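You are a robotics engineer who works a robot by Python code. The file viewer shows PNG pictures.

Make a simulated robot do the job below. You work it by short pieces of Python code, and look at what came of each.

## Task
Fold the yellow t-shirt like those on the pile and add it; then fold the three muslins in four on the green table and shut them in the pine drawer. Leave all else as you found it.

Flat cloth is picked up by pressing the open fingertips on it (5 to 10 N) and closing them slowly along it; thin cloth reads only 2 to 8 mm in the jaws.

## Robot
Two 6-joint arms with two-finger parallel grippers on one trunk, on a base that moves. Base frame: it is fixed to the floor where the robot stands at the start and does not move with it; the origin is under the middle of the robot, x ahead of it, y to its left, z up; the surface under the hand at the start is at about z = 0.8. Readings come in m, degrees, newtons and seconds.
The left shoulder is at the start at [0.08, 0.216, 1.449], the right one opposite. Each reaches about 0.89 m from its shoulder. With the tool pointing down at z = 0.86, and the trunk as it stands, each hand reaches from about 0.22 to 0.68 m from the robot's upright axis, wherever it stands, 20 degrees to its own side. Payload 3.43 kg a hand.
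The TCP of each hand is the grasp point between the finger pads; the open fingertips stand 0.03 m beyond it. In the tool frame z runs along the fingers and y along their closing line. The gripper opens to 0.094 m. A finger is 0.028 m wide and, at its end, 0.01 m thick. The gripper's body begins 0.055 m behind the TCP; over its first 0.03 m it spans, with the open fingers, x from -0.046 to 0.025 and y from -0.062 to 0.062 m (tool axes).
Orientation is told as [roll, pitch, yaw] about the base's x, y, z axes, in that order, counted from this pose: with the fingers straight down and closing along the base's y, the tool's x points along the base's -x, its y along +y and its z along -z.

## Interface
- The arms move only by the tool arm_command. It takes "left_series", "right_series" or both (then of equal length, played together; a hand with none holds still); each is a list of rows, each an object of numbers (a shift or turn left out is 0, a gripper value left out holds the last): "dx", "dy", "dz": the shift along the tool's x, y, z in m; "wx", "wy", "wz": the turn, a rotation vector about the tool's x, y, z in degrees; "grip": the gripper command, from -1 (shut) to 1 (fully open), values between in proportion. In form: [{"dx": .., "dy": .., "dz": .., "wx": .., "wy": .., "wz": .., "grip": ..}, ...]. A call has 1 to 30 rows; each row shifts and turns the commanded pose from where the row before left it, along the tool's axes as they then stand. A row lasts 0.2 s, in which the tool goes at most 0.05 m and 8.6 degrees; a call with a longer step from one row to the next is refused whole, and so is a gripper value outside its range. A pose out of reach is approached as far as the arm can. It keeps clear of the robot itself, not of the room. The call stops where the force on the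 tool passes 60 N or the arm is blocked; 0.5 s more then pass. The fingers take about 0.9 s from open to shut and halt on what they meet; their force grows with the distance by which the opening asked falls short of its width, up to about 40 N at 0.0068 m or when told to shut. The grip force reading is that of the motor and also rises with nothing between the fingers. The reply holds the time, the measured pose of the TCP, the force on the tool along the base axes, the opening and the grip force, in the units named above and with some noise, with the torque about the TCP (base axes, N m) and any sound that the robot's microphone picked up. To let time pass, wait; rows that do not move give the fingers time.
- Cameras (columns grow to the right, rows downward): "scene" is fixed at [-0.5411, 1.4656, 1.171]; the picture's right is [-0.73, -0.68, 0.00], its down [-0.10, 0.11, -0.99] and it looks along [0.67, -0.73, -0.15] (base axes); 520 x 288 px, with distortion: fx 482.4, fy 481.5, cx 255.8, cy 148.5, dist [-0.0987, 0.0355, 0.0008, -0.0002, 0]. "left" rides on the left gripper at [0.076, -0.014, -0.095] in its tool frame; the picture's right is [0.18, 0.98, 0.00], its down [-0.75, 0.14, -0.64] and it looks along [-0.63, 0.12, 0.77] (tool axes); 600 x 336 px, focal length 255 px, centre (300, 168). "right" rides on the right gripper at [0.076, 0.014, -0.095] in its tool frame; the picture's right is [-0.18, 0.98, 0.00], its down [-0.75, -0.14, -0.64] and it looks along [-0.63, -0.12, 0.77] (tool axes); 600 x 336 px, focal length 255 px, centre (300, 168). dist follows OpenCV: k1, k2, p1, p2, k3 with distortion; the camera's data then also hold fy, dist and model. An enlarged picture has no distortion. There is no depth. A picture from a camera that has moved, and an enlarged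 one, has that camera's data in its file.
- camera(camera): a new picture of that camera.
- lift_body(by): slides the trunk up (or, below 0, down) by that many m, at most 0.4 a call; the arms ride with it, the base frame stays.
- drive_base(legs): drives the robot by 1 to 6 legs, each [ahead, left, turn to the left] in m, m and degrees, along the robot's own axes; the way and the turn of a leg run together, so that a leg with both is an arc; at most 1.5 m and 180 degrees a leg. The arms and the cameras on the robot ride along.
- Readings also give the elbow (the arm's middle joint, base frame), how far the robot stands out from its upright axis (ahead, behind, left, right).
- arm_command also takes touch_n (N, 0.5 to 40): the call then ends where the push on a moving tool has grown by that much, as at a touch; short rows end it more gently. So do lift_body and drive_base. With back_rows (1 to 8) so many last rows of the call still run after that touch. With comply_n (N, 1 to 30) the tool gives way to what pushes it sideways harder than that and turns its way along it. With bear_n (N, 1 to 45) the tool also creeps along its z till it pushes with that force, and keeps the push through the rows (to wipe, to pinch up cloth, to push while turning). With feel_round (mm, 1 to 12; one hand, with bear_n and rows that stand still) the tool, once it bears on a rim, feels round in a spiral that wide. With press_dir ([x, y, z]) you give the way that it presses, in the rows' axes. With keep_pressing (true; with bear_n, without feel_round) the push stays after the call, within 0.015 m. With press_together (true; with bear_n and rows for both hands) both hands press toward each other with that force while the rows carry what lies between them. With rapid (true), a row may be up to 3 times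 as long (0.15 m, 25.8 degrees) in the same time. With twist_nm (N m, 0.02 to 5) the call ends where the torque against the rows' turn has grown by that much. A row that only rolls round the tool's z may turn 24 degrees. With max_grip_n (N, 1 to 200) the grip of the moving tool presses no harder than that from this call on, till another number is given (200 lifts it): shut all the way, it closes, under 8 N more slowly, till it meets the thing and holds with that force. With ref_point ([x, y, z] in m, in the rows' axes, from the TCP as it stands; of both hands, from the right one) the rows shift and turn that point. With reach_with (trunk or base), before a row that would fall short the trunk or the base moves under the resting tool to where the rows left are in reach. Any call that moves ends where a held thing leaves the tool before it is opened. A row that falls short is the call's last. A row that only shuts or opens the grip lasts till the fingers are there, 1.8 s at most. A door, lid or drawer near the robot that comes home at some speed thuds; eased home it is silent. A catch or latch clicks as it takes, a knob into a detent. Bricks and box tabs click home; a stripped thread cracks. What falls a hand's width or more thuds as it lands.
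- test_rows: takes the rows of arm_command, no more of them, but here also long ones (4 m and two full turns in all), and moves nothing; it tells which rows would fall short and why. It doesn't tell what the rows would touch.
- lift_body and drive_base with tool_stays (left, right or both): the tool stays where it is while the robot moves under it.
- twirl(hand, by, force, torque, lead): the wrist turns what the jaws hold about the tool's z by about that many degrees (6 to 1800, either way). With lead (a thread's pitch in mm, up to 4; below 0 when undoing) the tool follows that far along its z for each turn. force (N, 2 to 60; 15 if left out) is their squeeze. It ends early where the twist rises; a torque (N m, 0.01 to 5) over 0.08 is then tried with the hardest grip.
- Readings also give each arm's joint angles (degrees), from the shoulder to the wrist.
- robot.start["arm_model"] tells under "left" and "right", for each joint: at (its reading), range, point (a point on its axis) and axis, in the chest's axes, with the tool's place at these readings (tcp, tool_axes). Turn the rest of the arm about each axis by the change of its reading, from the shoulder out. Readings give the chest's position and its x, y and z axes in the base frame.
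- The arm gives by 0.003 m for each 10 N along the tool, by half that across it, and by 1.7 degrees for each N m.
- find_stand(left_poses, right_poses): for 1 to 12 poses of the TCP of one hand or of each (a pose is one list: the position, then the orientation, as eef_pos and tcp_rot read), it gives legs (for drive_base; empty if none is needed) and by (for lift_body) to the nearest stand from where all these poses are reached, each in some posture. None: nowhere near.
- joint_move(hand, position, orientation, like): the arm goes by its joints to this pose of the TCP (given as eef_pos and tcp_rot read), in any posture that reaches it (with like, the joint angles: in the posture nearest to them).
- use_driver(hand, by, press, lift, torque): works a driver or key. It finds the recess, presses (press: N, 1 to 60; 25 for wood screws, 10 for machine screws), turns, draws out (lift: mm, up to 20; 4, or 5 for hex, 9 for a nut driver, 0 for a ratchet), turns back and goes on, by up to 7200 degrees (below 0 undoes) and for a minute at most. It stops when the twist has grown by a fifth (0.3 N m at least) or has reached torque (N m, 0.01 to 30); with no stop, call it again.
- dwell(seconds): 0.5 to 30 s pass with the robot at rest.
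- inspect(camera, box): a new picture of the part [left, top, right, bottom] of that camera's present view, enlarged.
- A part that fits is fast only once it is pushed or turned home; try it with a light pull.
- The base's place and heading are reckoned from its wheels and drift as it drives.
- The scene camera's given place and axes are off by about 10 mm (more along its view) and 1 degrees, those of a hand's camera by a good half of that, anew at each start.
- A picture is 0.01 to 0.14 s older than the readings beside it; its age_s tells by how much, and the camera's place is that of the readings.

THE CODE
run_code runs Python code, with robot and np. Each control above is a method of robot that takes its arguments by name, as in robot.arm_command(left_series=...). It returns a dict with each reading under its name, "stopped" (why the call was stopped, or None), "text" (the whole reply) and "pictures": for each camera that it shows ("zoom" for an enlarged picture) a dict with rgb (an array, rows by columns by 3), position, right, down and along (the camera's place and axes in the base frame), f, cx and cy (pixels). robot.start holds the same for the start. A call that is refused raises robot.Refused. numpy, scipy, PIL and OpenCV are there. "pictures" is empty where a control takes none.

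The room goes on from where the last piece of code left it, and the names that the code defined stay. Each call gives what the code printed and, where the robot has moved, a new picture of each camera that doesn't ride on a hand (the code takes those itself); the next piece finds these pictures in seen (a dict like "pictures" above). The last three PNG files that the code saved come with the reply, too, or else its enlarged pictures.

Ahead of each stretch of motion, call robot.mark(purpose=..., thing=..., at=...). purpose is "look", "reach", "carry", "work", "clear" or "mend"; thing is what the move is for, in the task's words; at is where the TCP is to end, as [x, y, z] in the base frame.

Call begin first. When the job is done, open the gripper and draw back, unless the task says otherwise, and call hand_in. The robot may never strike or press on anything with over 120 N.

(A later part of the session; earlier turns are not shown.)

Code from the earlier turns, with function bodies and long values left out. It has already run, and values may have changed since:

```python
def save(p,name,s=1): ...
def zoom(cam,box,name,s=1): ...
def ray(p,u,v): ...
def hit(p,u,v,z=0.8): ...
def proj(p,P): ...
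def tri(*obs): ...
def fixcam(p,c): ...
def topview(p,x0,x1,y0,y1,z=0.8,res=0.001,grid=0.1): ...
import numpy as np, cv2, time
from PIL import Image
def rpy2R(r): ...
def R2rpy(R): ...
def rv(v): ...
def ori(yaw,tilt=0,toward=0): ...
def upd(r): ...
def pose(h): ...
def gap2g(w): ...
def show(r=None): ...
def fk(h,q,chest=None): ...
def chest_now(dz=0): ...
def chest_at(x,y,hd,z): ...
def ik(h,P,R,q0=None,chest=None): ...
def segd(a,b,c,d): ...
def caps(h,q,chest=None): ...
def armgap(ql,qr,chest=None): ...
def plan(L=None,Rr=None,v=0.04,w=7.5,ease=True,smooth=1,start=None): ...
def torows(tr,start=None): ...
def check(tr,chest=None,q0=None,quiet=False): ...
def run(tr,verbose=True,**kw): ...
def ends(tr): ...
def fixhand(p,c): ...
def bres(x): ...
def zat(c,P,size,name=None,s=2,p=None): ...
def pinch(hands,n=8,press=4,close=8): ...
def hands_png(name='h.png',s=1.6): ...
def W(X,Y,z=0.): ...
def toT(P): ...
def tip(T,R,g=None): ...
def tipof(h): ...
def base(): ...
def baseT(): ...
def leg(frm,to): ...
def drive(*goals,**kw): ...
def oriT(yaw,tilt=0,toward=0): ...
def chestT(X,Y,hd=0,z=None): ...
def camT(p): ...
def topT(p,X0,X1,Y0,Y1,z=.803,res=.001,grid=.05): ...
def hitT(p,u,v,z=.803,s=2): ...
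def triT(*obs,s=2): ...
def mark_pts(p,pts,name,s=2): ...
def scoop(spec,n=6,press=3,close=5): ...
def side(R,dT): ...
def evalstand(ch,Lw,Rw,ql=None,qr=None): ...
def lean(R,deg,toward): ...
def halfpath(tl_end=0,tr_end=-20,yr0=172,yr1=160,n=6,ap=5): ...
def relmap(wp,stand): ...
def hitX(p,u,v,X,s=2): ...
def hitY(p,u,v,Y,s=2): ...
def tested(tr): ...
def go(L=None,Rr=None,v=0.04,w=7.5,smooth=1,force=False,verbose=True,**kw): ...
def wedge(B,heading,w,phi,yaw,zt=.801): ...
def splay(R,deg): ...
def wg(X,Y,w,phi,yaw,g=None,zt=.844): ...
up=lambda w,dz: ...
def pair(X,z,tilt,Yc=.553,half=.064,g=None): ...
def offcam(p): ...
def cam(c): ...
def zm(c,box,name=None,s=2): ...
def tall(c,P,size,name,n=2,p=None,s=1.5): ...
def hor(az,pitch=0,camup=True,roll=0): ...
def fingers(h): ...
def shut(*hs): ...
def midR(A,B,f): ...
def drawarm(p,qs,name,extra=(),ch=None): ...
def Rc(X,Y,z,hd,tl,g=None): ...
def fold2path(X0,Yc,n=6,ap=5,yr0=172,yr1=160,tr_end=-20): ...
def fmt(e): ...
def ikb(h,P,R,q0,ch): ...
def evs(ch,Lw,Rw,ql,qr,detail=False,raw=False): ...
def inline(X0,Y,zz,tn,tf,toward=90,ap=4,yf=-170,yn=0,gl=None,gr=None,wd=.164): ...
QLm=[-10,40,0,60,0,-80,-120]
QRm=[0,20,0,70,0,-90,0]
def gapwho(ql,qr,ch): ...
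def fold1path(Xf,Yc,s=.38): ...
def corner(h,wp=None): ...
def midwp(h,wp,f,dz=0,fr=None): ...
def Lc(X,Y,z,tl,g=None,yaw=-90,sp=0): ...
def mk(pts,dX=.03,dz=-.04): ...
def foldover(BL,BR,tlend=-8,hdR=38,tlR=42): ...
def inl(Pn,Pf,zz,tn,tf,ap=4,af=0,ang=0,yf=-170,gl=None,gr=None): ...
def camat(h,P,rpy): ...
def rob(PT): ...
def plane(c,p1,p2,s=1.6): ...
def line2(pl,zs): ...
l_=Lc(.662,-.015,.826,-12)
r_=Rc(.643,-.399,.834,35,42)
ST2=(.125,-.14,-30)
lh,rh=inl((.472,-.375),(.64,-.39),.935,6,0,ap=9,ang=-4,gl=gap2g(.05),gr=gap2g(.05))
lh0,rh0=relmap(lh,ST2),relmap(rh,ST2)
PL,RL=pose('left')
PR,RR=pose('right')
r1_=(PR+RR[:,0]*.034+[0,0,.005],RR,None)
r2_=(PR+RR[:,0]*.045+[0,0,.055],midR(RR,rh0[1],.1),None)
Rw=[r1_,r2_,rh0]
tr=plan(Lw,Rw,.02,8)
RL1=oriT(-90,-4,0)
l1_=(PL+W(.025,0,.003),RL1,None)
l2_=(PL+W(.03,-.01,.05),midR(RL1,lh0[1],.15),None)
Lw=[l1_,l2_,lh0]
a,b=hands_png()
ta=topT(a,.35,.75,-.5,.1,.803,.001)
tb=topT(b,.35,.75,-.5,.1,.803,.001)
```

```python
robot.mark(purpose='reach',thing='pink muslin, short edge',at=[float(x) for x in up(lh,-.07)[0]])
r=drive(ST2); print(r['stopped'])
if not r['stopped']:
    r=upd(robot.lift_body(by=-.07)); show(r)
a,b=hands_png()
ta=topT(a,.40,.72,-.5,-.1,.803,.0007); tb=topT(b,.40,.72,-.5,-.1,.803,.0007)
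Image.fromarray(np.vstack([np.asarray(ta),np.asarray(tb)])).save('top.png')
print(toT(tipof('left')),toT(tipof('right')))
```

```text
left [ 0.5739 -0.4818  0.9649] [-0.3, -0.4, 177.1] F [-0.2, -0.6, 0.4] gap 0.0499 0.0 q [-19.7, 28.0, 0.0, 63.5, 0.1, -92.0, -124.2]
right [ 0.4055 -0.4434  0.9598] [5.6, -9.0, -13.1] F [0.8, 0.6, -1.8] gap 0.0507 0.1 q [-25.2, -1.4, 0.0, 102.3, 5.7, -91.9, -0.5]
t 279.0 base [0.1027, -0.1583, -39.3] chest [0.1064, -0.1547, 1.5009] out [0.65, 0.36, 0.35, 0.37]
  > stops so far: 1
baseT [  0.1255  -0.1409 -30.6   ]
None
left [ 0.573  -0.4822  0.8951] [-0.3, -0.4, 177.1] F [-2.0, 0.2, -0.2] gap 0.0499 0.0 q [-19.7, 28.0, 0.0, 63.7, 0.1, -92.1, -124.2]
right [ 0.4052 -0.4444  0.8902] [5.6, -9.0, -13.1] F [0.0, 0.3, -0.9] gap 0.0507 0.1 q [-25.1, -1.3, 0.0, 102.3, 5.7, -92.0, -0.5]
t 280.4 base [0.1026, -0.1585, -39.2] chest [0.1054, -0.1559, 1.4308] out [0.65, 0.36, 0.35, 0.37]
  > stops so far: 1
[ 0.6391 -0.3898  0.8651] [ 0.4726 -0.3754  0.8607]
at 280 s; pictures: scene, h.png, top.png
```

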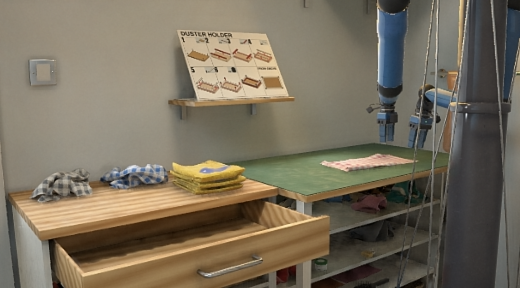

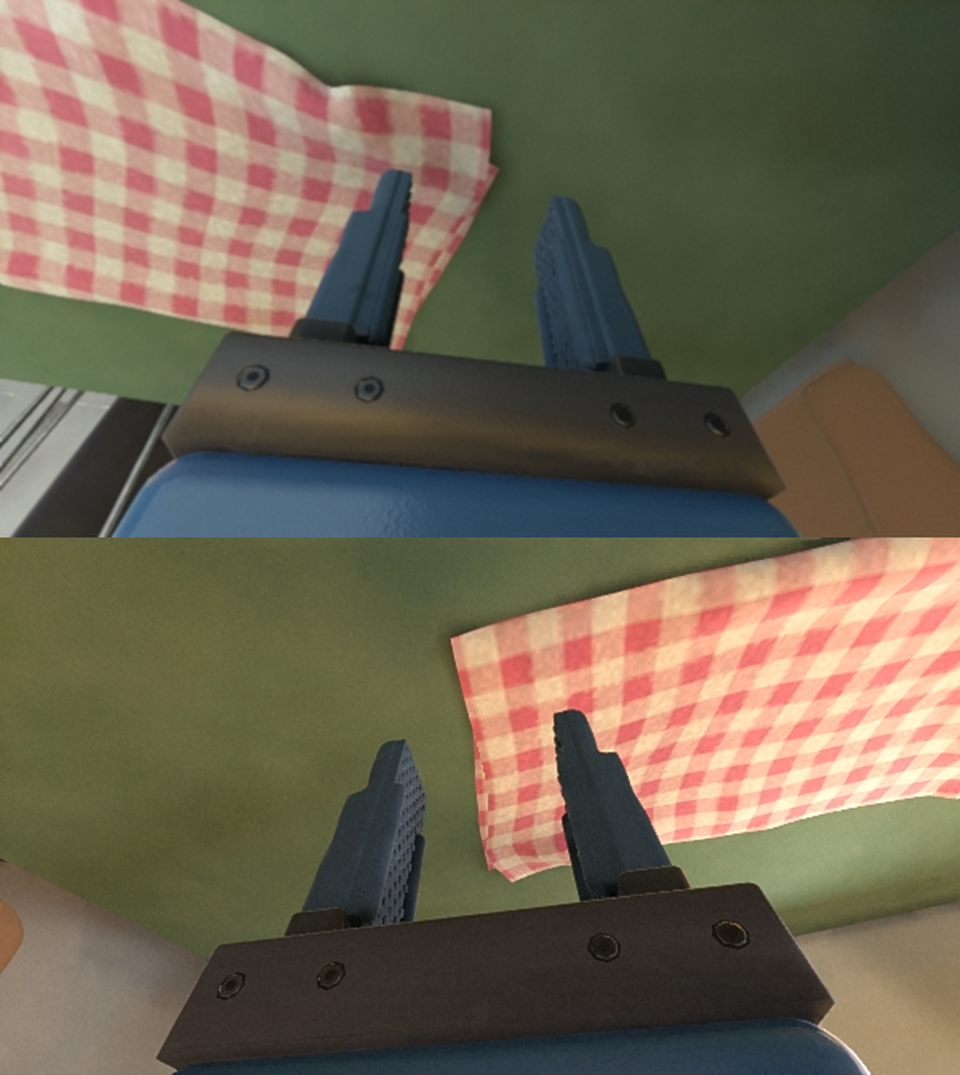

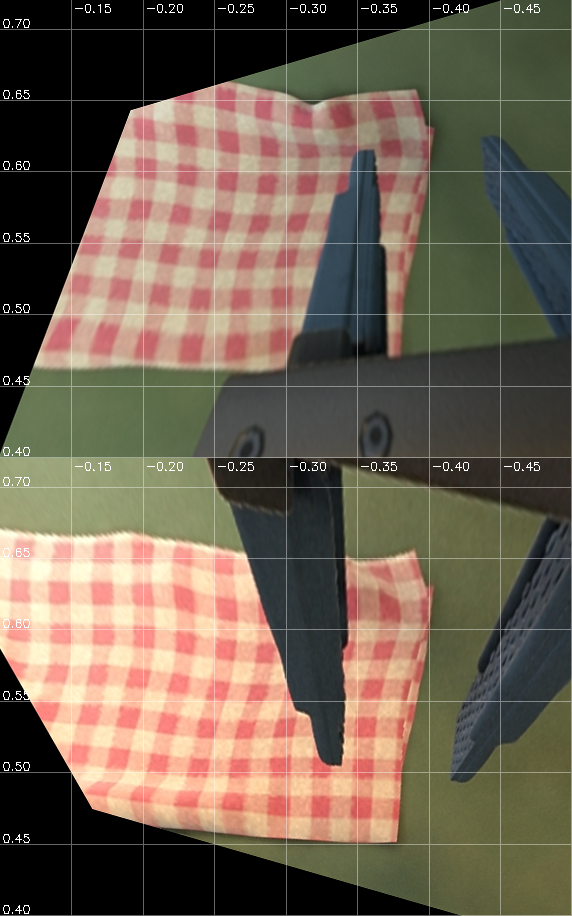

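```python
l_,r_=inl((.471,-.379),(.623,-.399),.8065,5,4,ap=8,ang=-5,gl=gap2g(.05),gr=gap2g(.05))
robot.mark(purpose='reach',thing='pink muslin, short edge',at=[float(x) for x in l_[0]])
r=go([up(l_,.02),l_],[up(r_,.02),r_],v=.018,w=5)
a,b=hands_png()
```

```text
left rows 5 bad [] err [0. 0.] qmin [ -23.   29.    0.   45.   -3.  -90. -123.] qmax [ -21.   33.    0.   60.   -1.  -81. -121.] step 5.0 lowest link 0.904
right rows 5 bad [] err [0. 0.] qmin [-25.  -1.   0.  92.   5. -90.  -1.] qmax [-25.  -1.   0. 100.   5. -83.  -1.] step 3.0 lowest link 0.903
arm gap 0.043 at 3
left [ 0.5556 -0.491   0.8369] [-3.8, 0.7, 176.2] F [-0.7, -0.5, 1.1] gap 0.0499 0.0 q [-22.9, 32.5, 0.0, 45.2, -2.6, -80.6, -121.4]
right [ 0.4035 -0.4473  0.8356] [5.0, -8.0, -13.5] F [-0.3, 0.1, 1.1] gap 0.0507 0.0 q [-25.0, -0.8, 0.0, 92.1, 5.1, -83.3, -1.0]
t 281.7 base [0.1026, -0.1585, -39.2] chest [0.1053, -0.156, 1.4308] out [0.64, 0.36, 0.35, 0.37]
  > left joints allow a turn about the tool's z of: [50.0, -290.0]
  > right joints allow a turn about the tool's z of: [170.0, -170.0]
  > stops so far: 1
wall 2.5
at 282 s; pictures: scene, h.png
```

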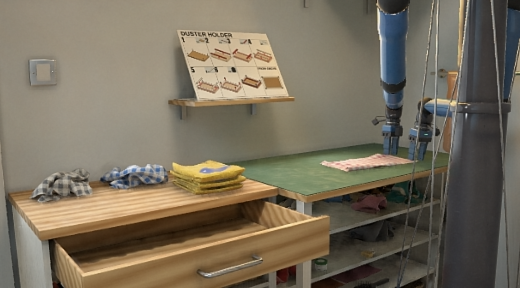

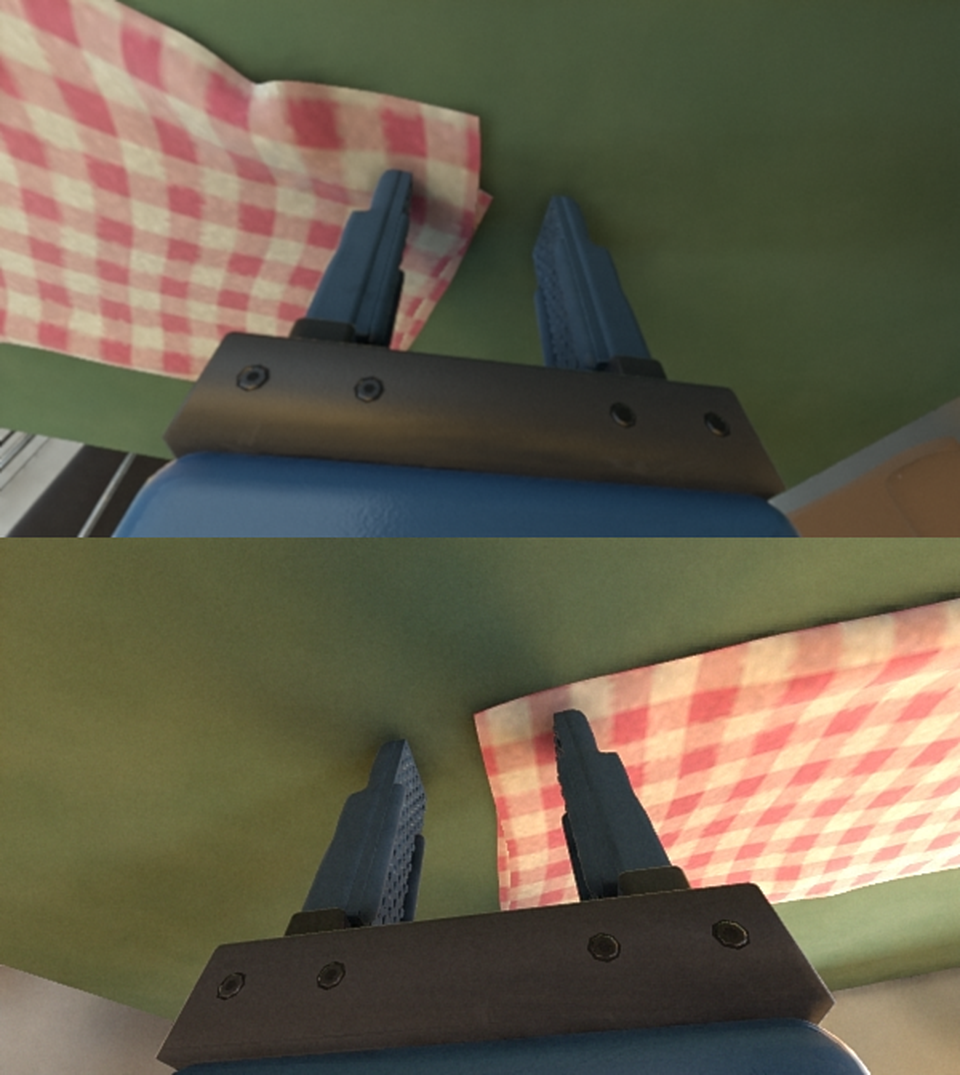

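```python
robot.mark(purpose='reach',thing='pink muslin, short edge',at=[float(x) for x in l_[0]])
r=scoop({'left':side(pose('left')[1],(0,1)),'right':side(pose('right')[1],(0,1))},n=6,press=3,close=6)
print(toT(tipof('left')),toT(tipof('right')))
zl=zm('left',[200,50,400,220],'zl.png'); zr=zm('right',[200,50,400,220],'zr.png')
z=zat('scene',W(.55,-.37,.82),.3,'z.png')
```

```text
left [ 0.556  -0.4681  0.8362] [-3.6, 1.0, 176.2] F [-1.8, -4.7, 5.9] gap 0.0023 16.8 q [-21.7, 27.6, 0.0, 53.2, -2.8, -83.4, -122.8]
right [ 0.4119 -0.4243  0.8404] [5.3, -8.7, -13.7] F [3.1, -4.5, 12.7] gap 0.002 39.7 q [-28.7, -0.6, 0.0, 92.5, 4.8, -83.0, 2.9]
t 284.6 base [0.1027, -0.1585, -39.2] chest [0.1041, -0.1546, 1.4308] out [0.63, 0.36, 0.35, 0.37]
  > left joints allow a turn about the tool's z of: [50.0, -290.0]
  > right joints allow a turn about the tool's z of: [170.0, -170.0]
  > stops so far: 1
[ 0.6208 -0.3767  0.8063] [ 0.4761 -0.3547  0.8109]
at 285 s; pictures: scene, zl.png, zr.png, z.png
```

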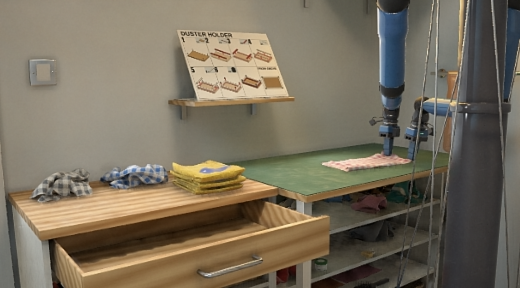

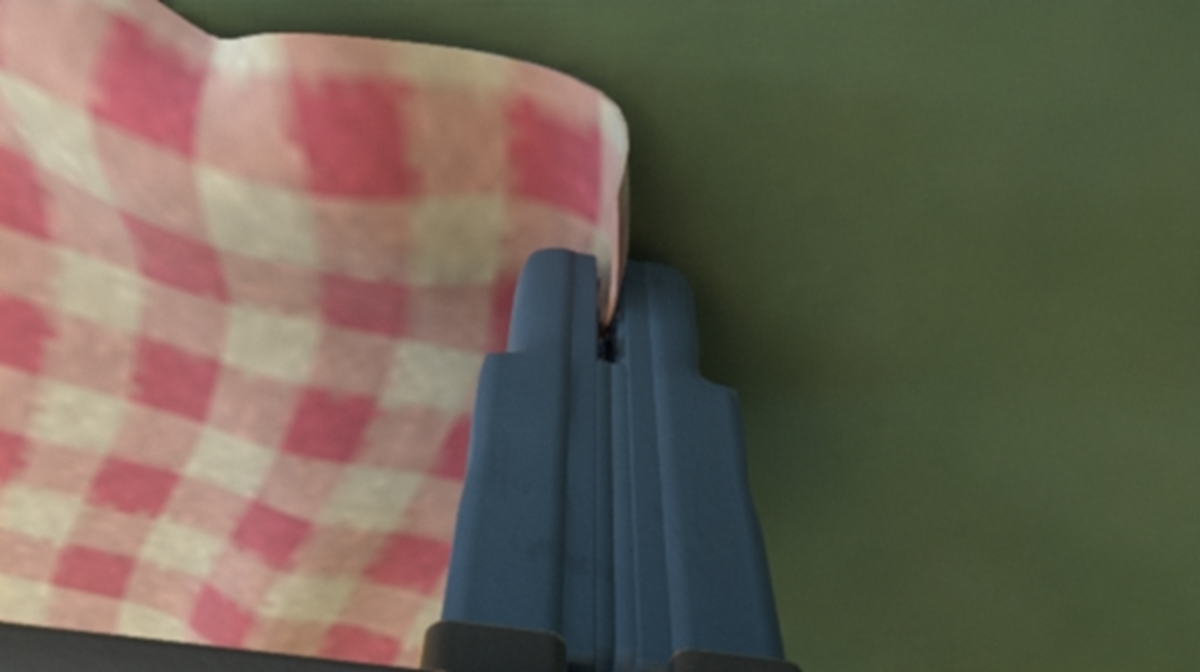

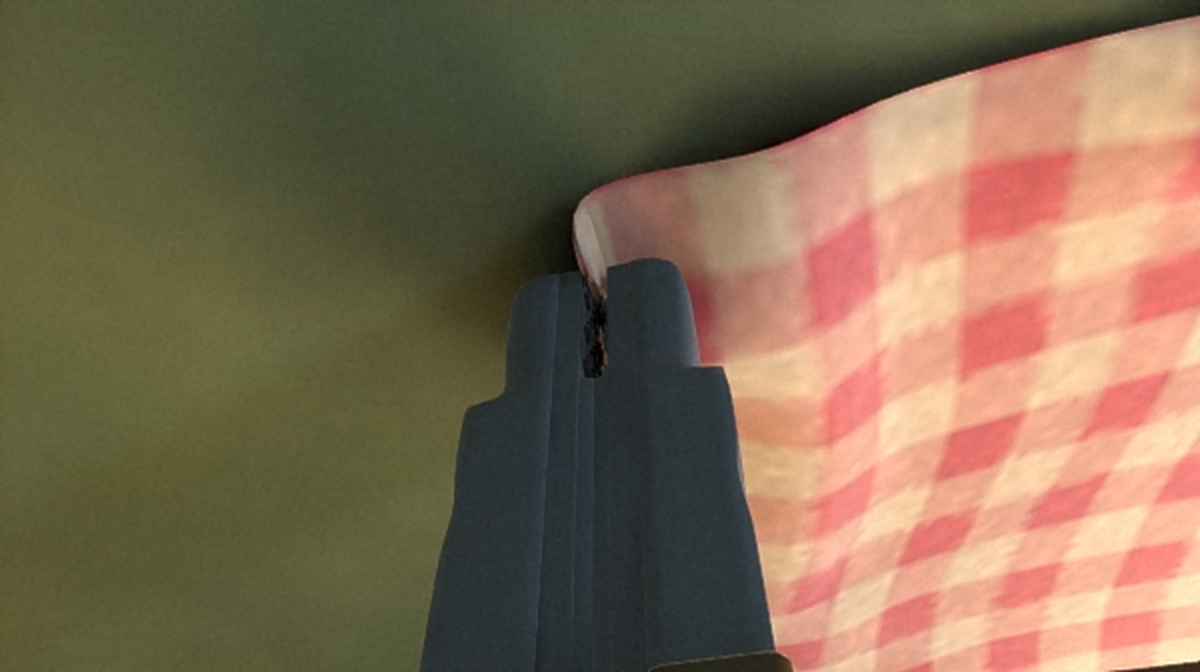

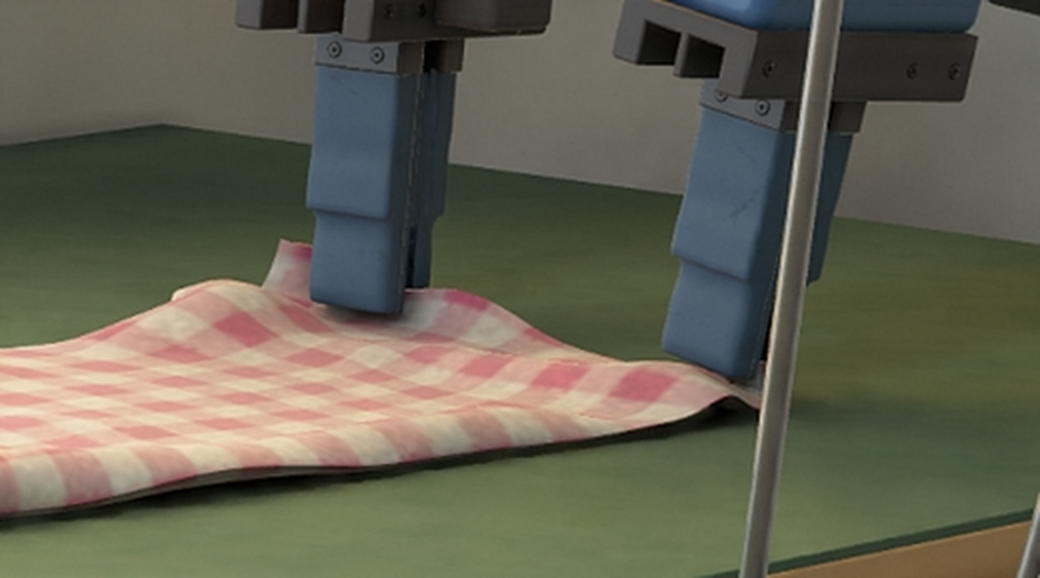

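```python
N0=toT(tipof('right')); F0=toT(tipof('left')); N1=np.array([.506,-.010]); F1=np.array([.649,-.033])
def f2wp(s_,h_,tn,tf,ap,af=0,yf=-170):
    n_=N0[:2]+(N1-N0[:2])*s_; f_=F0[:2]+(F1-F0[:2])*s_
    return inl(n_,f_,.806+h_,tn,tf,ap=ap,af=af,ang=-6,yf=yf)
P1=[f2wp(.03,.035,5,2,9),f2wp(.12,.085,5,-3,11),f2wp(.27,.12,4,-8,12)]
ST3=(.125,.02,-30)
P3=[f2wp(.735,.12,4,-8,12),f2wp(.87,.088,2,-16,12),f2wp(.965,.04,0,-22,12),f2wp(1,.012,0,-24,12)]
print(evs(chestT(*ST3),[x[0] for x in P3],[x[1] for x in P3],QLm,QRm,True))
robot.mark(purpose='work',thing='pink muslin',at=[float(x) for x in P1[-1][0][0]])
r=go([x[0] for x in P1],[x[1] for x in P1],v=.024,w=5)
a,b=hands_png()
z=zat('scene',W(.55,-.25,.86),.5,'z.png')
```

```text
[[   0.       0.       0.034   -7.      13.      97.       7.    -105.    -137.     -45.       4.     107.      -0.     -99.      20.   ]
 [   0.       0.       0.034    3.       6.      98.      15.     -98.    -146.     -52.       7.      99.      -4.     -94.      27.   ]
 [   0.       0.       0.023   11.       3.      92.      21.     -90.    -156.     -57.       9.      86.      -7.     -86.      33.   ]
 [   0.       0.       0.021   14.       3.      87.      24.     -86.    -161.     -59.      11.      80.      -7.     -81.      35.   ]]
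e[0. 0.] gap0.021@3 elb[87. 80.] wr[-105.  -99.] roll[161.  35.]
left rows 8 bad [] err [0. 0.] qmin [ -21.   11.    0.   62.   -2. -106. -135.] qmax [  -8.   25.    0.   99.    7.  -88. -125.] step 8.0 lowest link 0.926
right rows 8 bad [] err [0. 0.] qmin [-45.  -1.   0.  96.  -0. -99.   5.] qmax [-30.   2.   0. 110.   4. -86.  20.] step 4.0 lowest link 0.926
arm gap 0.034 at 0
left [ 0.5801 -0.3711  0.953 ] [7.4, -1.6, 175.2] F [-2.6, -0.8, -0.2] gap 0.0023 16.6 q [-8.2, 11.3, 0.0, 98.7, 6.8, -106.0, -135.5]
right [ 0.4316 -0.3322  0.9481] [3.9, -11.3, -14.5] F [-0.6, -1.5, -1.2] gap 0.002 40.3 q [-45.1, 2.0, 0.0, 109.0, -0.3, -98.9, 20.2]
t 286.9 base [0.1026, -0.1585, -39.2] chest [0.1053, -0.1561, 1.4308] out [0.58, 0.36, 0.35, 0.37]
  > left joints allow a turn about the tool's z of: [30.0, -300.0]
  > right joints allow a turn about the tool's z of: [70.0, -190.0]
  > stops so far: 1
wall 9.8
at 287 s; pictures: scene, h.png, z.png
```

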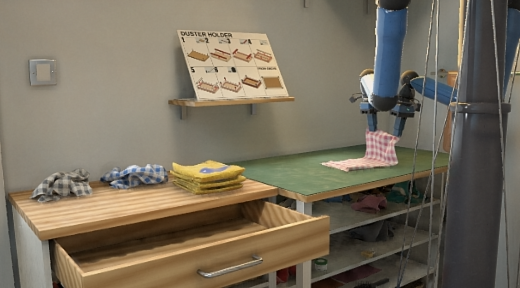

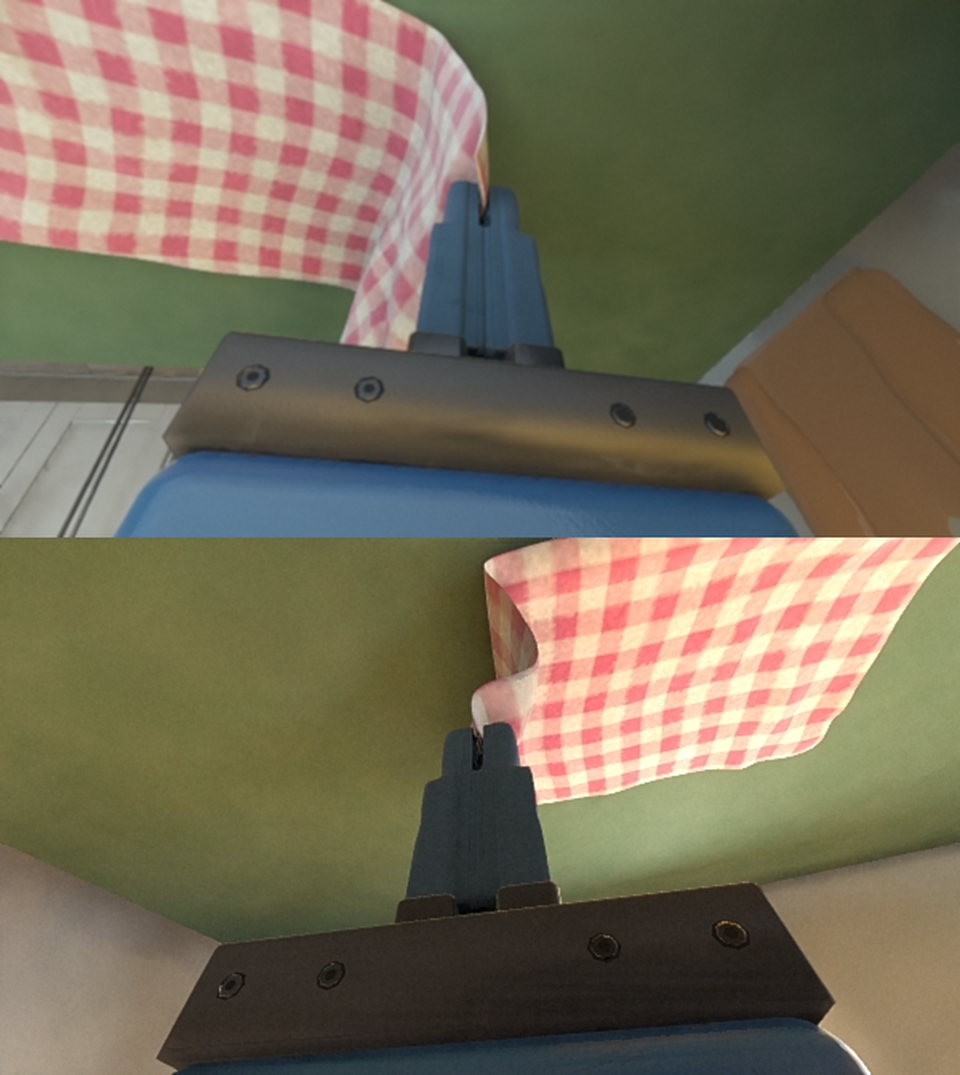

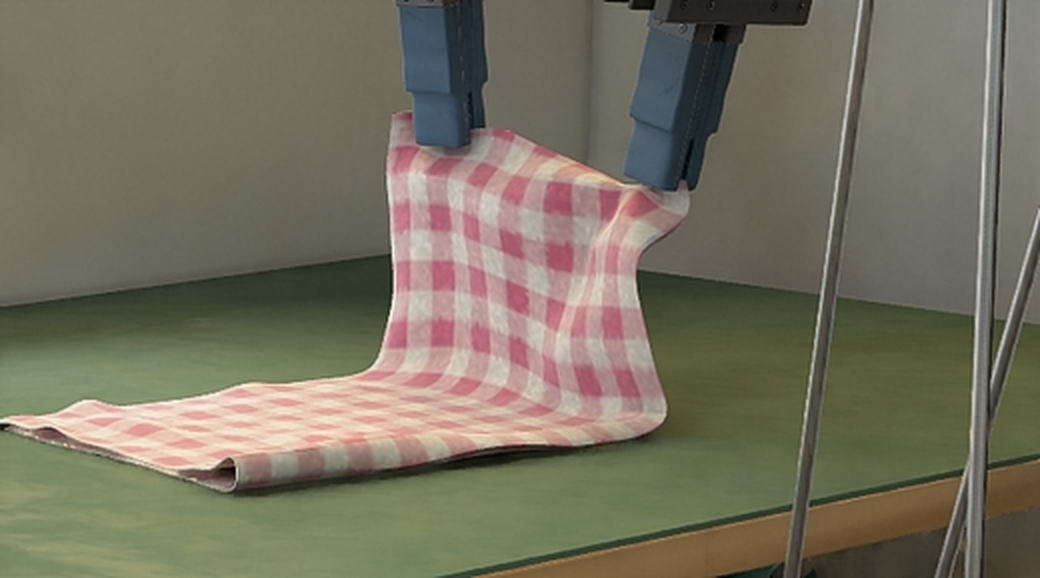

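```python
b0=baseT(); ST3=(b0[0]+.010,b0[1]+.165,b0[2])
for ap,tn,tfe,af in ((18,3,-28,0),(20,0,-30,-4),(16,5,-25,-3)):
    P3=[f2wp(.76,.118,4,-10,13),f2wp(.875,.086,tn,tfe*.7,ap,af),f2wp(.965,.04,tn,tfe,ap,af,-165),f2wp(1,.012,tn,tfe,ap,af,-165)]
    print(evs(chestT(*ST3),[x[0] for x in P3],[x[1] for x in P3],QLm,QRm))
ST3=(b0[0]+.002,b0[1]+.165,b0[2])
robot.mark(purpose='work',thing='pink muslin',at=[float(x) for x in P3[0][0][0]])
r=drive(ST3); print(r['stopped'],toT(tipof('left')),toT(tipof('right')))
a,b=hands_png()
z=zat('scene',W(.55,-.12,.86),.45,'z.png')
ta=topT(a,.40,.75,-.3,.1,.803,.0007); tb=topT(b,.40,.75,-.3,.1,.803,.0007)
Image.fromarray(np.vstack([np.asarray(ta),np.asarray(tb)])).save('top.png')
```

```text
e[0. 0.] gap0.037@0 elb[88. 86.] wr[-105.  -98.] roll[158.  36.]
e[0. 0.] gap0.037@0 elb[85. 85.] wr[-105.  -98.] roll[158.  39.]
e[0. 0.] gap0.037@0 elb[87. 86.] wr[-105.  -98.] roll[155.  33.]
left [ 0.6088 -0.2076  0.9531] [7.5, -1.6, 175.1] F [-2.4, -0.4, 0.6] gap 0.0023 16.7 q [-8.2, 11.4, 0.0, 98.6, 6.8, -106.0, -135.4]
right [ 0.4602 -0.1677  0.9483] [3.8, -11.4, -14.6] F [0.3, -0.2, -1.1] gap 0.002 40.3 q [-45.1, 1.9, 0.0, 109.0, -0.4, -98.9, 20.2]
t 289.4 base [0.133, 0.0063, -38.9] chest [0.1347, 0.0098, 1.4308] out [0.58, 0.39, 0.32, 0.37]
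  > stops so far: 1
baseT [  0.1305   0.0263 -30.2   ]
None [ 0.6326 -0.1171  0.9234] [ 0.4864 -0.0948  0.919 ]
at 289 s; pictures: scene, h.png, z.png, top.png
```

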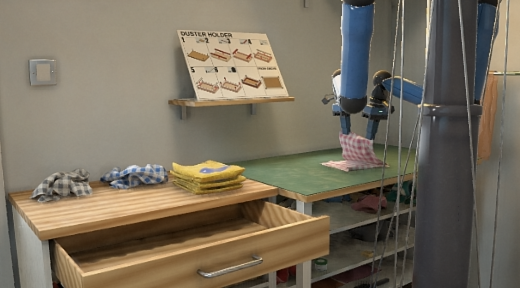

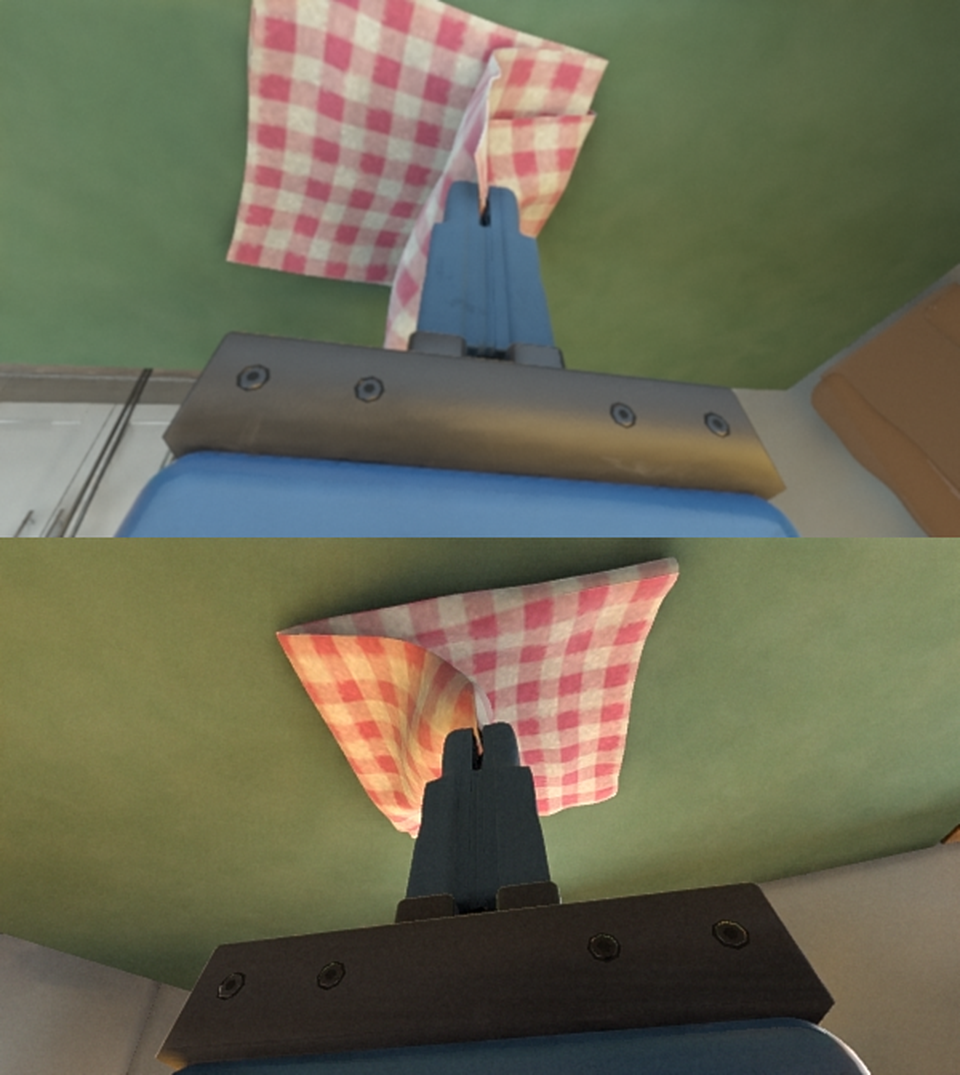

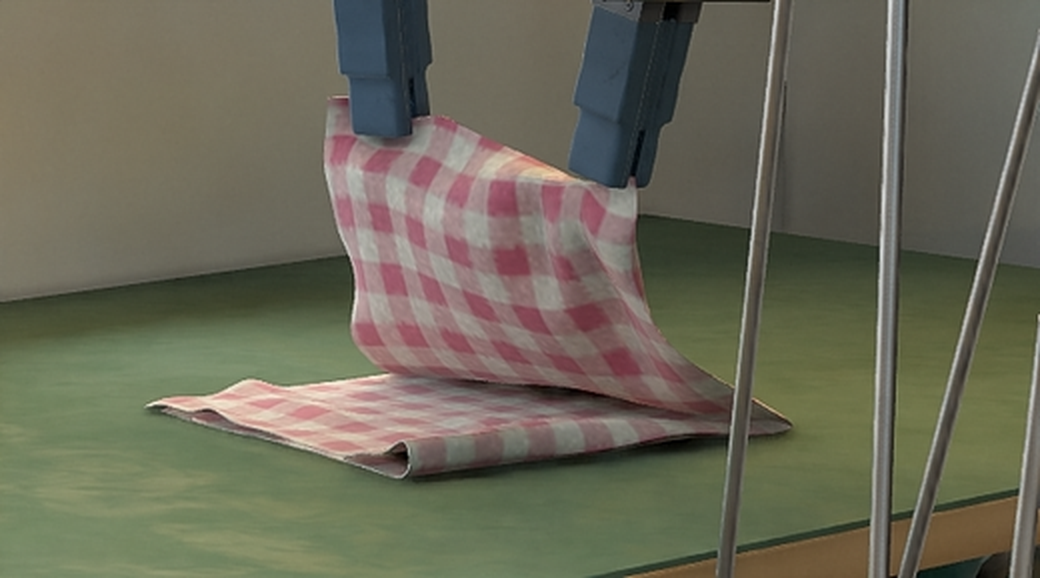

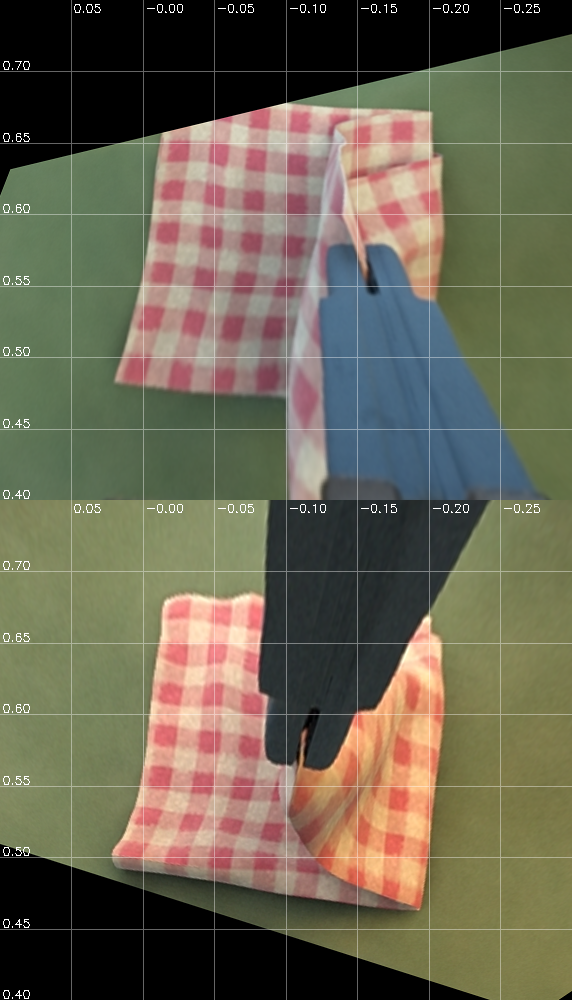

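```python
N1=np.array([.504,-.002]); F1=np.array([.648,-.031])
ap,tn,tfe,af=17,2,-28,-2
P3=[f2wp(.875,.086,tn,tfe*.7,ap,af),f2wp(.965,.04,tn,tfe,ap,af,-168),f2wp(1,.014,tn,tfe,ap,af,-168)]
robot.mark(purpose='work',thing='pink muslin',at=[float(x) for x in P3[-1][0][0]])
r=go([x[0] for x in P3],[x[1] for x in P3],v=.022,w=5)
a,b=hands_png()
z=zat('scene',W(.56,-.09,.83),.4,'z.png')
```

```text
left rows 8 bad [] err [0. 0.] qmin [  -4.    3.    0.   86.   11. -103. -159.] qmax [  15.    9.    0.   99.   28.  -86. -139.] step 4.0 lowest link 0.902
right rows 8 bad [] err [0. 0.] qmin [-60.   2.   0.  85.  -8. -95.  23.] qmax [-48.   6.   0. 107.  -2. -76.  36.] step 4.0 lowest link 0.912
arm gap 0.039 at 7
right hand would fall short: row 5, 6, 7, 8 (row 5: the arm would meet the robot's body; short by 0.005 m and 0.0 degrees; no clear posture reaches the last pose from here; it does with the base 0.0 m ahead and 0.1 to the left; it does with the tool turned by [12.0, 8.0, 3.0] degrees about the base axes; with reach_with the robot looks for a place from which the rows are in reach)
Traceback (most recent call last):
  File "code129", line 5, in <module>
    r=go([x[0] for x in P3],[x[1] for x in P3],v=.022,w=5)
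  File "code44", line 12, in go
    raise Exception('plan not reachable')
Exception: plan not reachable
at 289 s; pictures: scene
```

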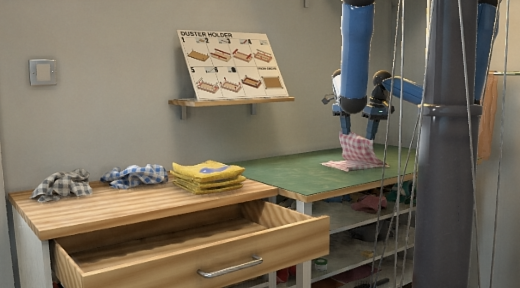

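```python
for ap,tn,tfe,af in ((12,8,-28,-2),(12,12,-28,-2),(14,16,-28,-2)):
    P3=[f2wp(.875,.086,tn*.7,tfe*.7,ap,af),f2wp(.965,.04,tn,tfe,ap,af,-168),f2wp(1,.014,tn,tfe,ap,af,-168)]
    tr=plan([x[0] for x in P3],[x[1] for x in P3],.022,5); check(tr); print(tested(tr)[:200])
```

```text
left rows 8 bad [] err [0. 0.] qmin [  -4.    3.    0.   86.   11. -103. -159.] qmax [  15.    9.    0.   99.   28.  -86. -139.] step 4.0 lowest link 0.902
right rows 8 bad [] err [0. 0.] qmin [-55.   3.   0.  85.  -0. -96.  22.] qmax [-47.   7.   0. 106.   1. -77.  30.] step 4.0 lowest link 0.914
arm gap 0.043 at 0
every row is in reach
left rows 8 bad [] err [0. 0.] qmin [  -4.    3.    0.   86.   11. -103. -159.] qmax [  15.    9.    0.   99.   28.  -86. -139.] step 4.0 lowest link 0.902
right rows 8 bad [] err [0. 0.] qmin [-53.   3.   0.  86.   1. -96.  22.] qmax [-47.   6.   0. 106.   5. -75.  27.] step 4.0 lowest link 0.912
arm gap 0.044 at 0
every row is in reach
left rows 8 bad [] err [0. 0.] qmin [  -4.    3.    0.   86.   11. -103. -159.] qmax [  15.    9.    0.   99.   28.  -86. -139.] step 4.0 lowest link 0.902
right rows 8 bad [] err [0. 0.] qmin [-52.   2.   0.  87.   2. -95.  21.] qmax [-46.   3.   0. 107.   9. -71.  24.] step 4.0 lowest link 0.909
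arm gap 0.045 at 0
every row is in reach
at 289 s; pictures: scene
```

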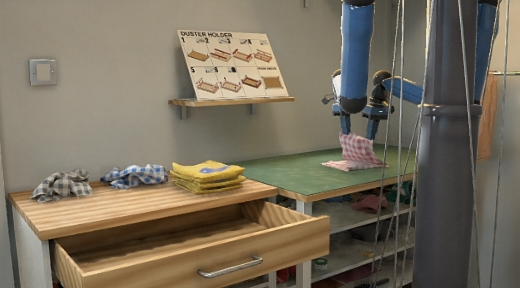

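```python
ap,tn,tfe,af=12,8,-26,-2
P3=[f2wp(.875,.086,tn*.7,tfe*.7,ap,af),f2wp(.965,.04,tn,tfe,ap,af,-168),f2wp(1,.014,tn,tfe,ap,af,-168)]
r=go([x[0] for x in P3],[x[1] for x in P3],v=.022,w=5)
a,b=hands_png()
z=zat('scene',W(.56,-.09,.83),.4,'z.png')
```

```text
left rows 8 bad [] err [0. 0.] qmin [  -4.    3.    0.   87.   11. -103. -158.] qmax [  14.    9.    0.   99.   26.  -87. -138.] step 4.0 lowest link 0.904
right rows 8 bad [] err [0. 0.] qmin [-55.   3.   0.  85.  -0. -96.  22.] qmax [-47.   7.   0. 106.   1. -77.  30.] step 4.0 lowest link 0.914
arm gap 0.042 at 0
left [ 0.6396 -0.1172  0.847 ] [24.6, -7.0, 176.1] F [-2.1, -0.1, 2.3] gap 0.0023 16.8 q [13.8, 2.7, 0.0, 87.1, 25.4, -87.0, -157.9]
right [ 0.4908 -0.0821  0.8491] [8.2, -12.0, -14.6] F [1.2, -0.1, 0.8] gap 0.002 39.9 q [-55.2, 6.7, 0.0, 85.0, 1.0, -77.2, 29.7]
t 291.2 base [0.133, 0.006, -38.9] chest [0.1345, 0.0078, 1.4308] out [0.53, 0.39, 0.36, 0.37]
  > left joints allow a turn about the tool's z of: [10.0, -330.0]
  > right joints allow a turn about the tool's z of: [140.0, -200.0]
  > stops so far: 1
wall 10.3
at 291 s; pictures: scene, h.png, z.png
```

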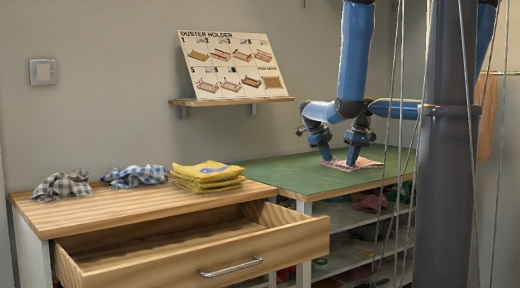

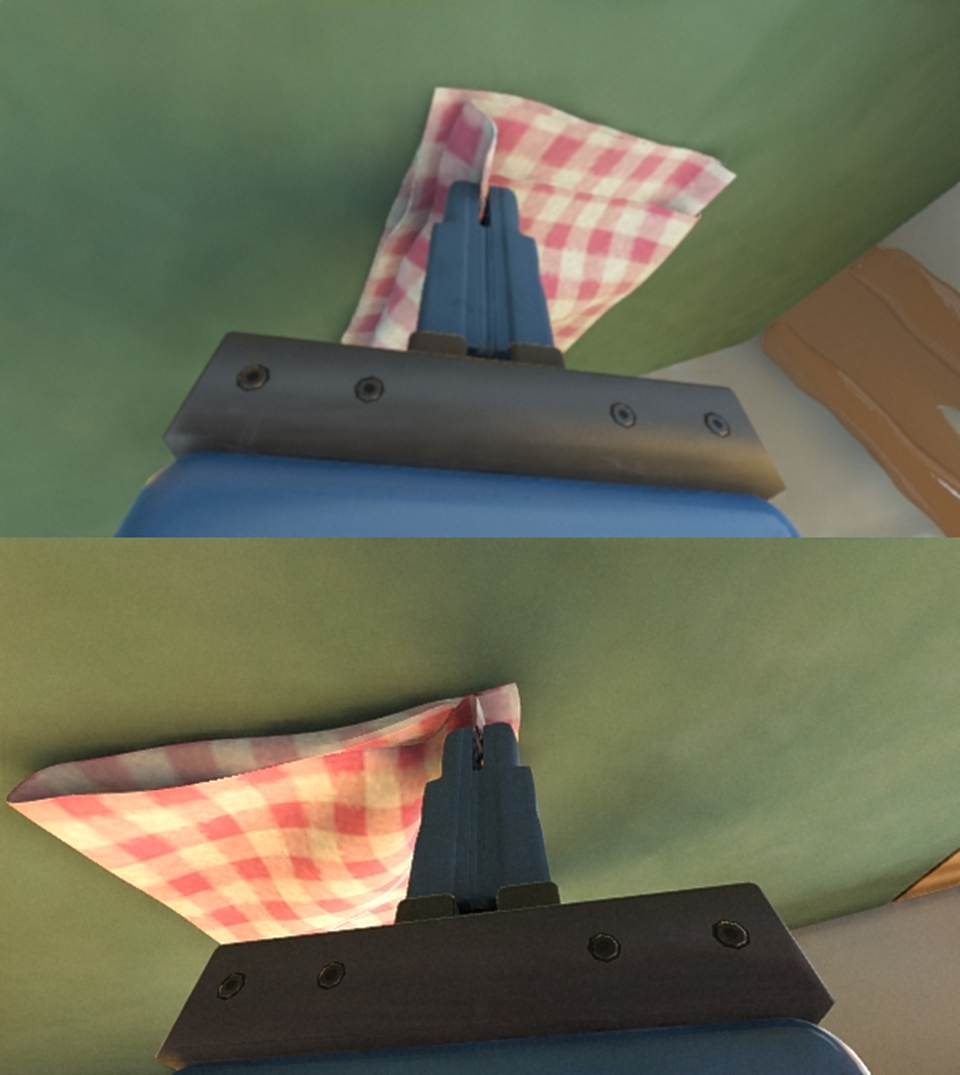

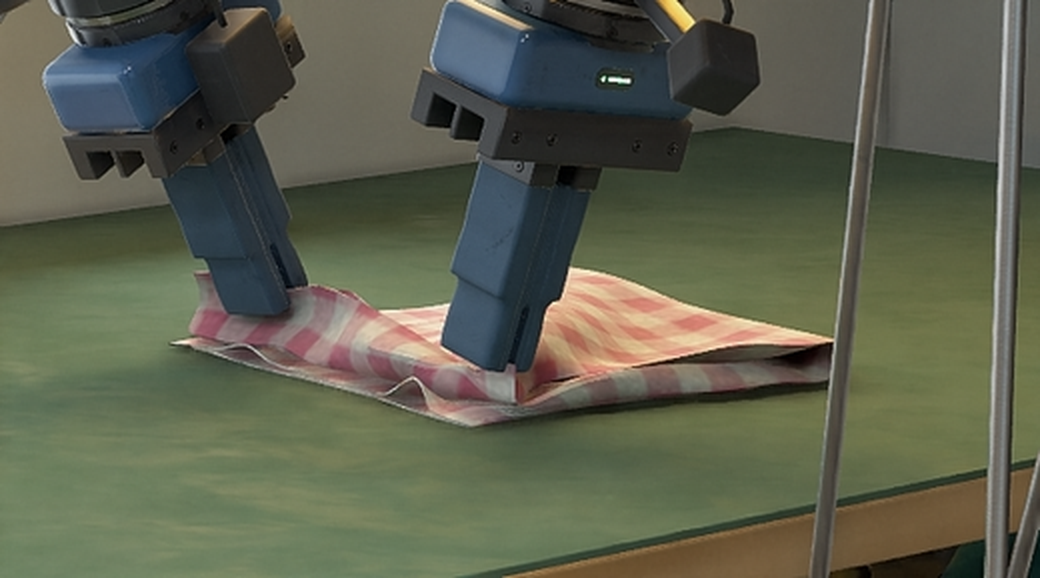

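```python
ANG=-5.5
def wq(P,w,phi,h,zt=.801,g=None,sp=-8,ang=None):
    """P: where the upper (inner) fingertip stands; the lower finger lies w*cos(phi) nearer, on the table"""
    ang=ANG if ang is None else ang
    d=np.array([np.cos(np.radians(ang)),np.sin(np.radians(ang))]); B=np.array(P)-d*w*np.cos(np.radians(phi))
    Pp,R,gg=wedge(B,ang,w,phi,(-90 if h=='left' else 90)+ang,zt); T=Pp+.03*R[:,2]
    return tip(T+[0,0,.012*abs(np.sin(np.radians(sp)))],splay(R,sp),gg if g is None else g)
PLi=(.515,-.027); PRi=(.503,-.155)
seq=[(.058,10),(.04,14),(.025,20),(.012,27)]
Lq=[wq(PLi,w_,f_,'left') for w_,f_ in seq]; Rq=[wq(PRi,w_,f_,'right') for w_,f_ in seq]
Lq.append(up(Lq[-1],.12)); Rq.append(up(Rq[-1],.12))
for st in (tuple(baseT()),(.02,.0,-10),(0,.03,0)):
    print(np.round(st,3),evs(chestT(*st),Lq,Rq,[0,0,0,100,0,-80,-60],[0,0,0,100,0,-80,-60],True))
PL,RL=pose('left'); PR,RR=pose('right'); g1=gap2g(.022); dY=W(.1,1,0)/1.005
Lw=[(PL+[0,0,-.001],RL,g1),(PL+dY*.028,RL,g1),(PL+dY*.04+[0,0,.05],RL,None),up(Lq[0],.075)]
Rw=[(PR+[0,0,-.002],RR,g1),(PR+dY*.022+[0,0,-.002],RR,g1),(PR+dY*.015+[0,0,.05],midR(RR,Rq[0][1],.15),None),up(Rq[0],.075)]
tr=plan(Lw,Rw,.02,8); check(tr); print(tested(tr))
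```

```text
[[  0.      0.      0.062 -18.    -22.    111.     -1.    -76.    -48.    -33.     -2.     94.      6.    -80.    -82.   ]
 [  0.      0.      0.062 -20.    -23.    111.     -4.    -72.    -46.    -34.     -3.     94.      6.    -76.    -83.   ]
 [  0.      0.      0.062 -23.    -24.    111.    -10.    -67.    -42.    -34.     -6.     95.      5.    -69.    -83.   ]
 [  0.      0.      0.062 -27.    -26.    110.    -18.    -61.    -34.    -35.     -8.     96.      4.    -60.    -83.   ]
 [  0.      0.      0.062 -27.    -27.    132.    -16.    -81.    -41.    -35.     -8.    117.      3.    -81.    -82.   ]]
[  0.131   0.026 -30.2  ] e[0. 0.] gap0.062@4 elb[110.  94.] wr[-81. -81.] roll[48. 83.]
[[  0.      0.      0.062 -21.      2.     89.      3.    -79.    -66.    -17.      3.     88.      6.    -79.    -79.   ]
 [  0.      0.      0.062 -21.      1.     90.      1.    -75.    -65.    -17.      2.     89.      5.    -75.    -79.   ]
 [  0.      0.      0.062 -22.     -2.     91.     -2.    -68.    -64.    -18.     -1.     90.      4.    -68.    -79.   ]
 [  0.      0.      0.062 -24.     -4.     92.     -6.    -60.    -62.    -19.     -3.     91.      2.    -59.    -78.   ]
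 [  0.      0.      0.062 -24.     -3.    113.     -5.    -82.    -64.    -19.     -3.    112.      2.    -81.    -78.   ]]
[  0.02   0.   -10.  ] e[0. 0.] gap0.062@4 elb[89. 88.] wr[-82. -81.] roll[66. 79.]
[[  0.      0.      0.062 -32.     14.     74.      3.    -75.    -64.     -1.     -1.     92.      7.    -81.    -85.   ]
 [  0.      0.      0.062 -33.     13.     75.      1.    -72.    -64.     -1.     -2.     92.      7.    -76.    -85.   ]
 [  0.      0.      0.062 -34.     10.     77.     -2.    -66.    -63.     -1.     -4.     94.      6.    -69.    -86.   ]
 [  0.      0.      0.062 -35.      8.     78.     -7.    -58.    -60.     -2.     -7.     94.      5.    -60.    -86.   ]
 [  0.      0.      0.062 -35.      8.     99.     -6.    -80.    -63.     -2.     -6.    115.      5.    -82.    -84.   ]]
[0.   0.03 0.  ] e[0. 0.] gap0.062@3 elb[74. 92.] wr[-80. -82.] roll[64. 86.]
left rows 16 bad [] err [0. 0.] qmin [ -19.  -23.    0.   87.   -1.  -96. -161.] qmax [ 19.   3.   0. 125.  26. -87. -47.] step 13.0 lowest link 0.904
right rows 16 bad [] err [0. 0.] qmin [-57.  -2.   0.  84.   1. -94. -81.] qmax [-33.   8.   0. 107.   6. -77.  31.] step 10.0 lowest link 0.912
arm gap 0.045 at 10
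right hand would fall short: row 3 (row 3: the arm would meet the robot's body; short by 0.009 m and 2.0 degrees; another posture of the arm reaches the last pose; with reach_with the robot looks for a place from which the rows are in reach)
at 291 s; pictures: scene
```

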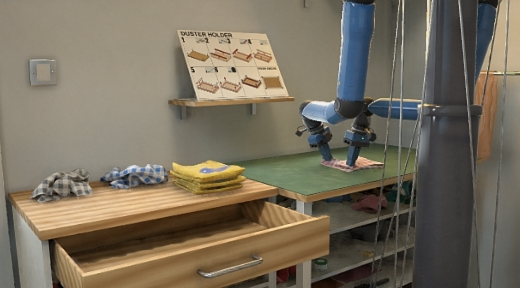

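```python
TR=tipof('right'); RR2=lean(RR,6,90)
Rw=[(PR+[0,0,-.002],RR,g1),tip(TR+dY*.021+[0,0,-.002],RR2,g1),tip(TR+dY*.018+[0,0,.05],midR(RR2,Rq[0][1],.15),None),up(Rq[0],.075)]
tr=plan(Lw+Lq,Rw+Rq,.02,8); check(tr); t=tested(tr); print(t)
if 'short' not in t:
    robot.mark(purpose='clear',thing='pink muslin',at=[float(x) for x in Lw[-1][0]])
    r=go(Lw,Rw,v=.018,w=8)
    a,b=hands_png()
    z=zat('scene',W(.56,-.09,.83),.4,'z.png')
    ta=topT(a,.40,.75,-.3,.1,.808,.0007); tb=topT(b,.40,.75,-.3,.1,.808,.0007)
    Image.fromarray(np.vstack([np.asarray(ta),np.asarray(tb)])).save('top.png')
```

```text
left rows 28 bad [] err [0. 0.] qmin [ -28.  -27.    0.   87.  -18.  -97. -161.] qmax [ 19.   3.   0. 132.  26. -64. -35.] step 13.0 lowest link 0.898
right rows 28 bad [] err [0. 0.] qmin [-55.  -9.   0.  84.   2. -93. -83.] qmax [-33.   7.   0. 117.   7. -63.  30.] step 10.0 lowest link 0.898
arm gap 0.046 at 10
every row is in reach
left rows 17 bad [] err [0. 0.] qmin [ -19.  -23.    0.   87.   -1.  -97. -161.] qmax [ 19.   3.   0. 125.  26. -87. -47.] step 13.0 lowest link 0.904
right rows 17 bad [] err [0. 0.] qmin [-55.  -2.   0.  84.   2. -94. -81.] qmax [-33.   7.   0. 107.   7. -75.  30.] step 10.0 lowest link 0.912
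arm gap 0.046 at 11
left [ 0.4733 -0.0924  0.9135] [10.1, -8.5, -105.6] F [-0.5, -0.3, -0.4] gap 0.0573 0.0 q [-18.3, -22.8, 0.0, 125.0, -0.5, -88.9, -47.5]
right [ 0.4398 -0.2251  0.9135] [-10.0, -7.9, 76.8] F [0.2, 1.2, -0.6] gap 0.0577 0.1 q [-33.4, -2.1, 0.0, 107.1, 6.5, -94.0, -80.8]
t 295.1 base [0.133, 0.006, -38.9] chest [0.1344, 0.0075, 1.4308] out [0.43, 0.39, 0.32, 0.37]
  > left joints allow a turn about the tool's z of: [120.0, -220.0]
  > right joints allow a turn about the tool's z of: [250.0, -90.0]
  > stops so far: 1
wall 14.7
at 295 s; pictures: scene, h.png, z.png, top.png
```

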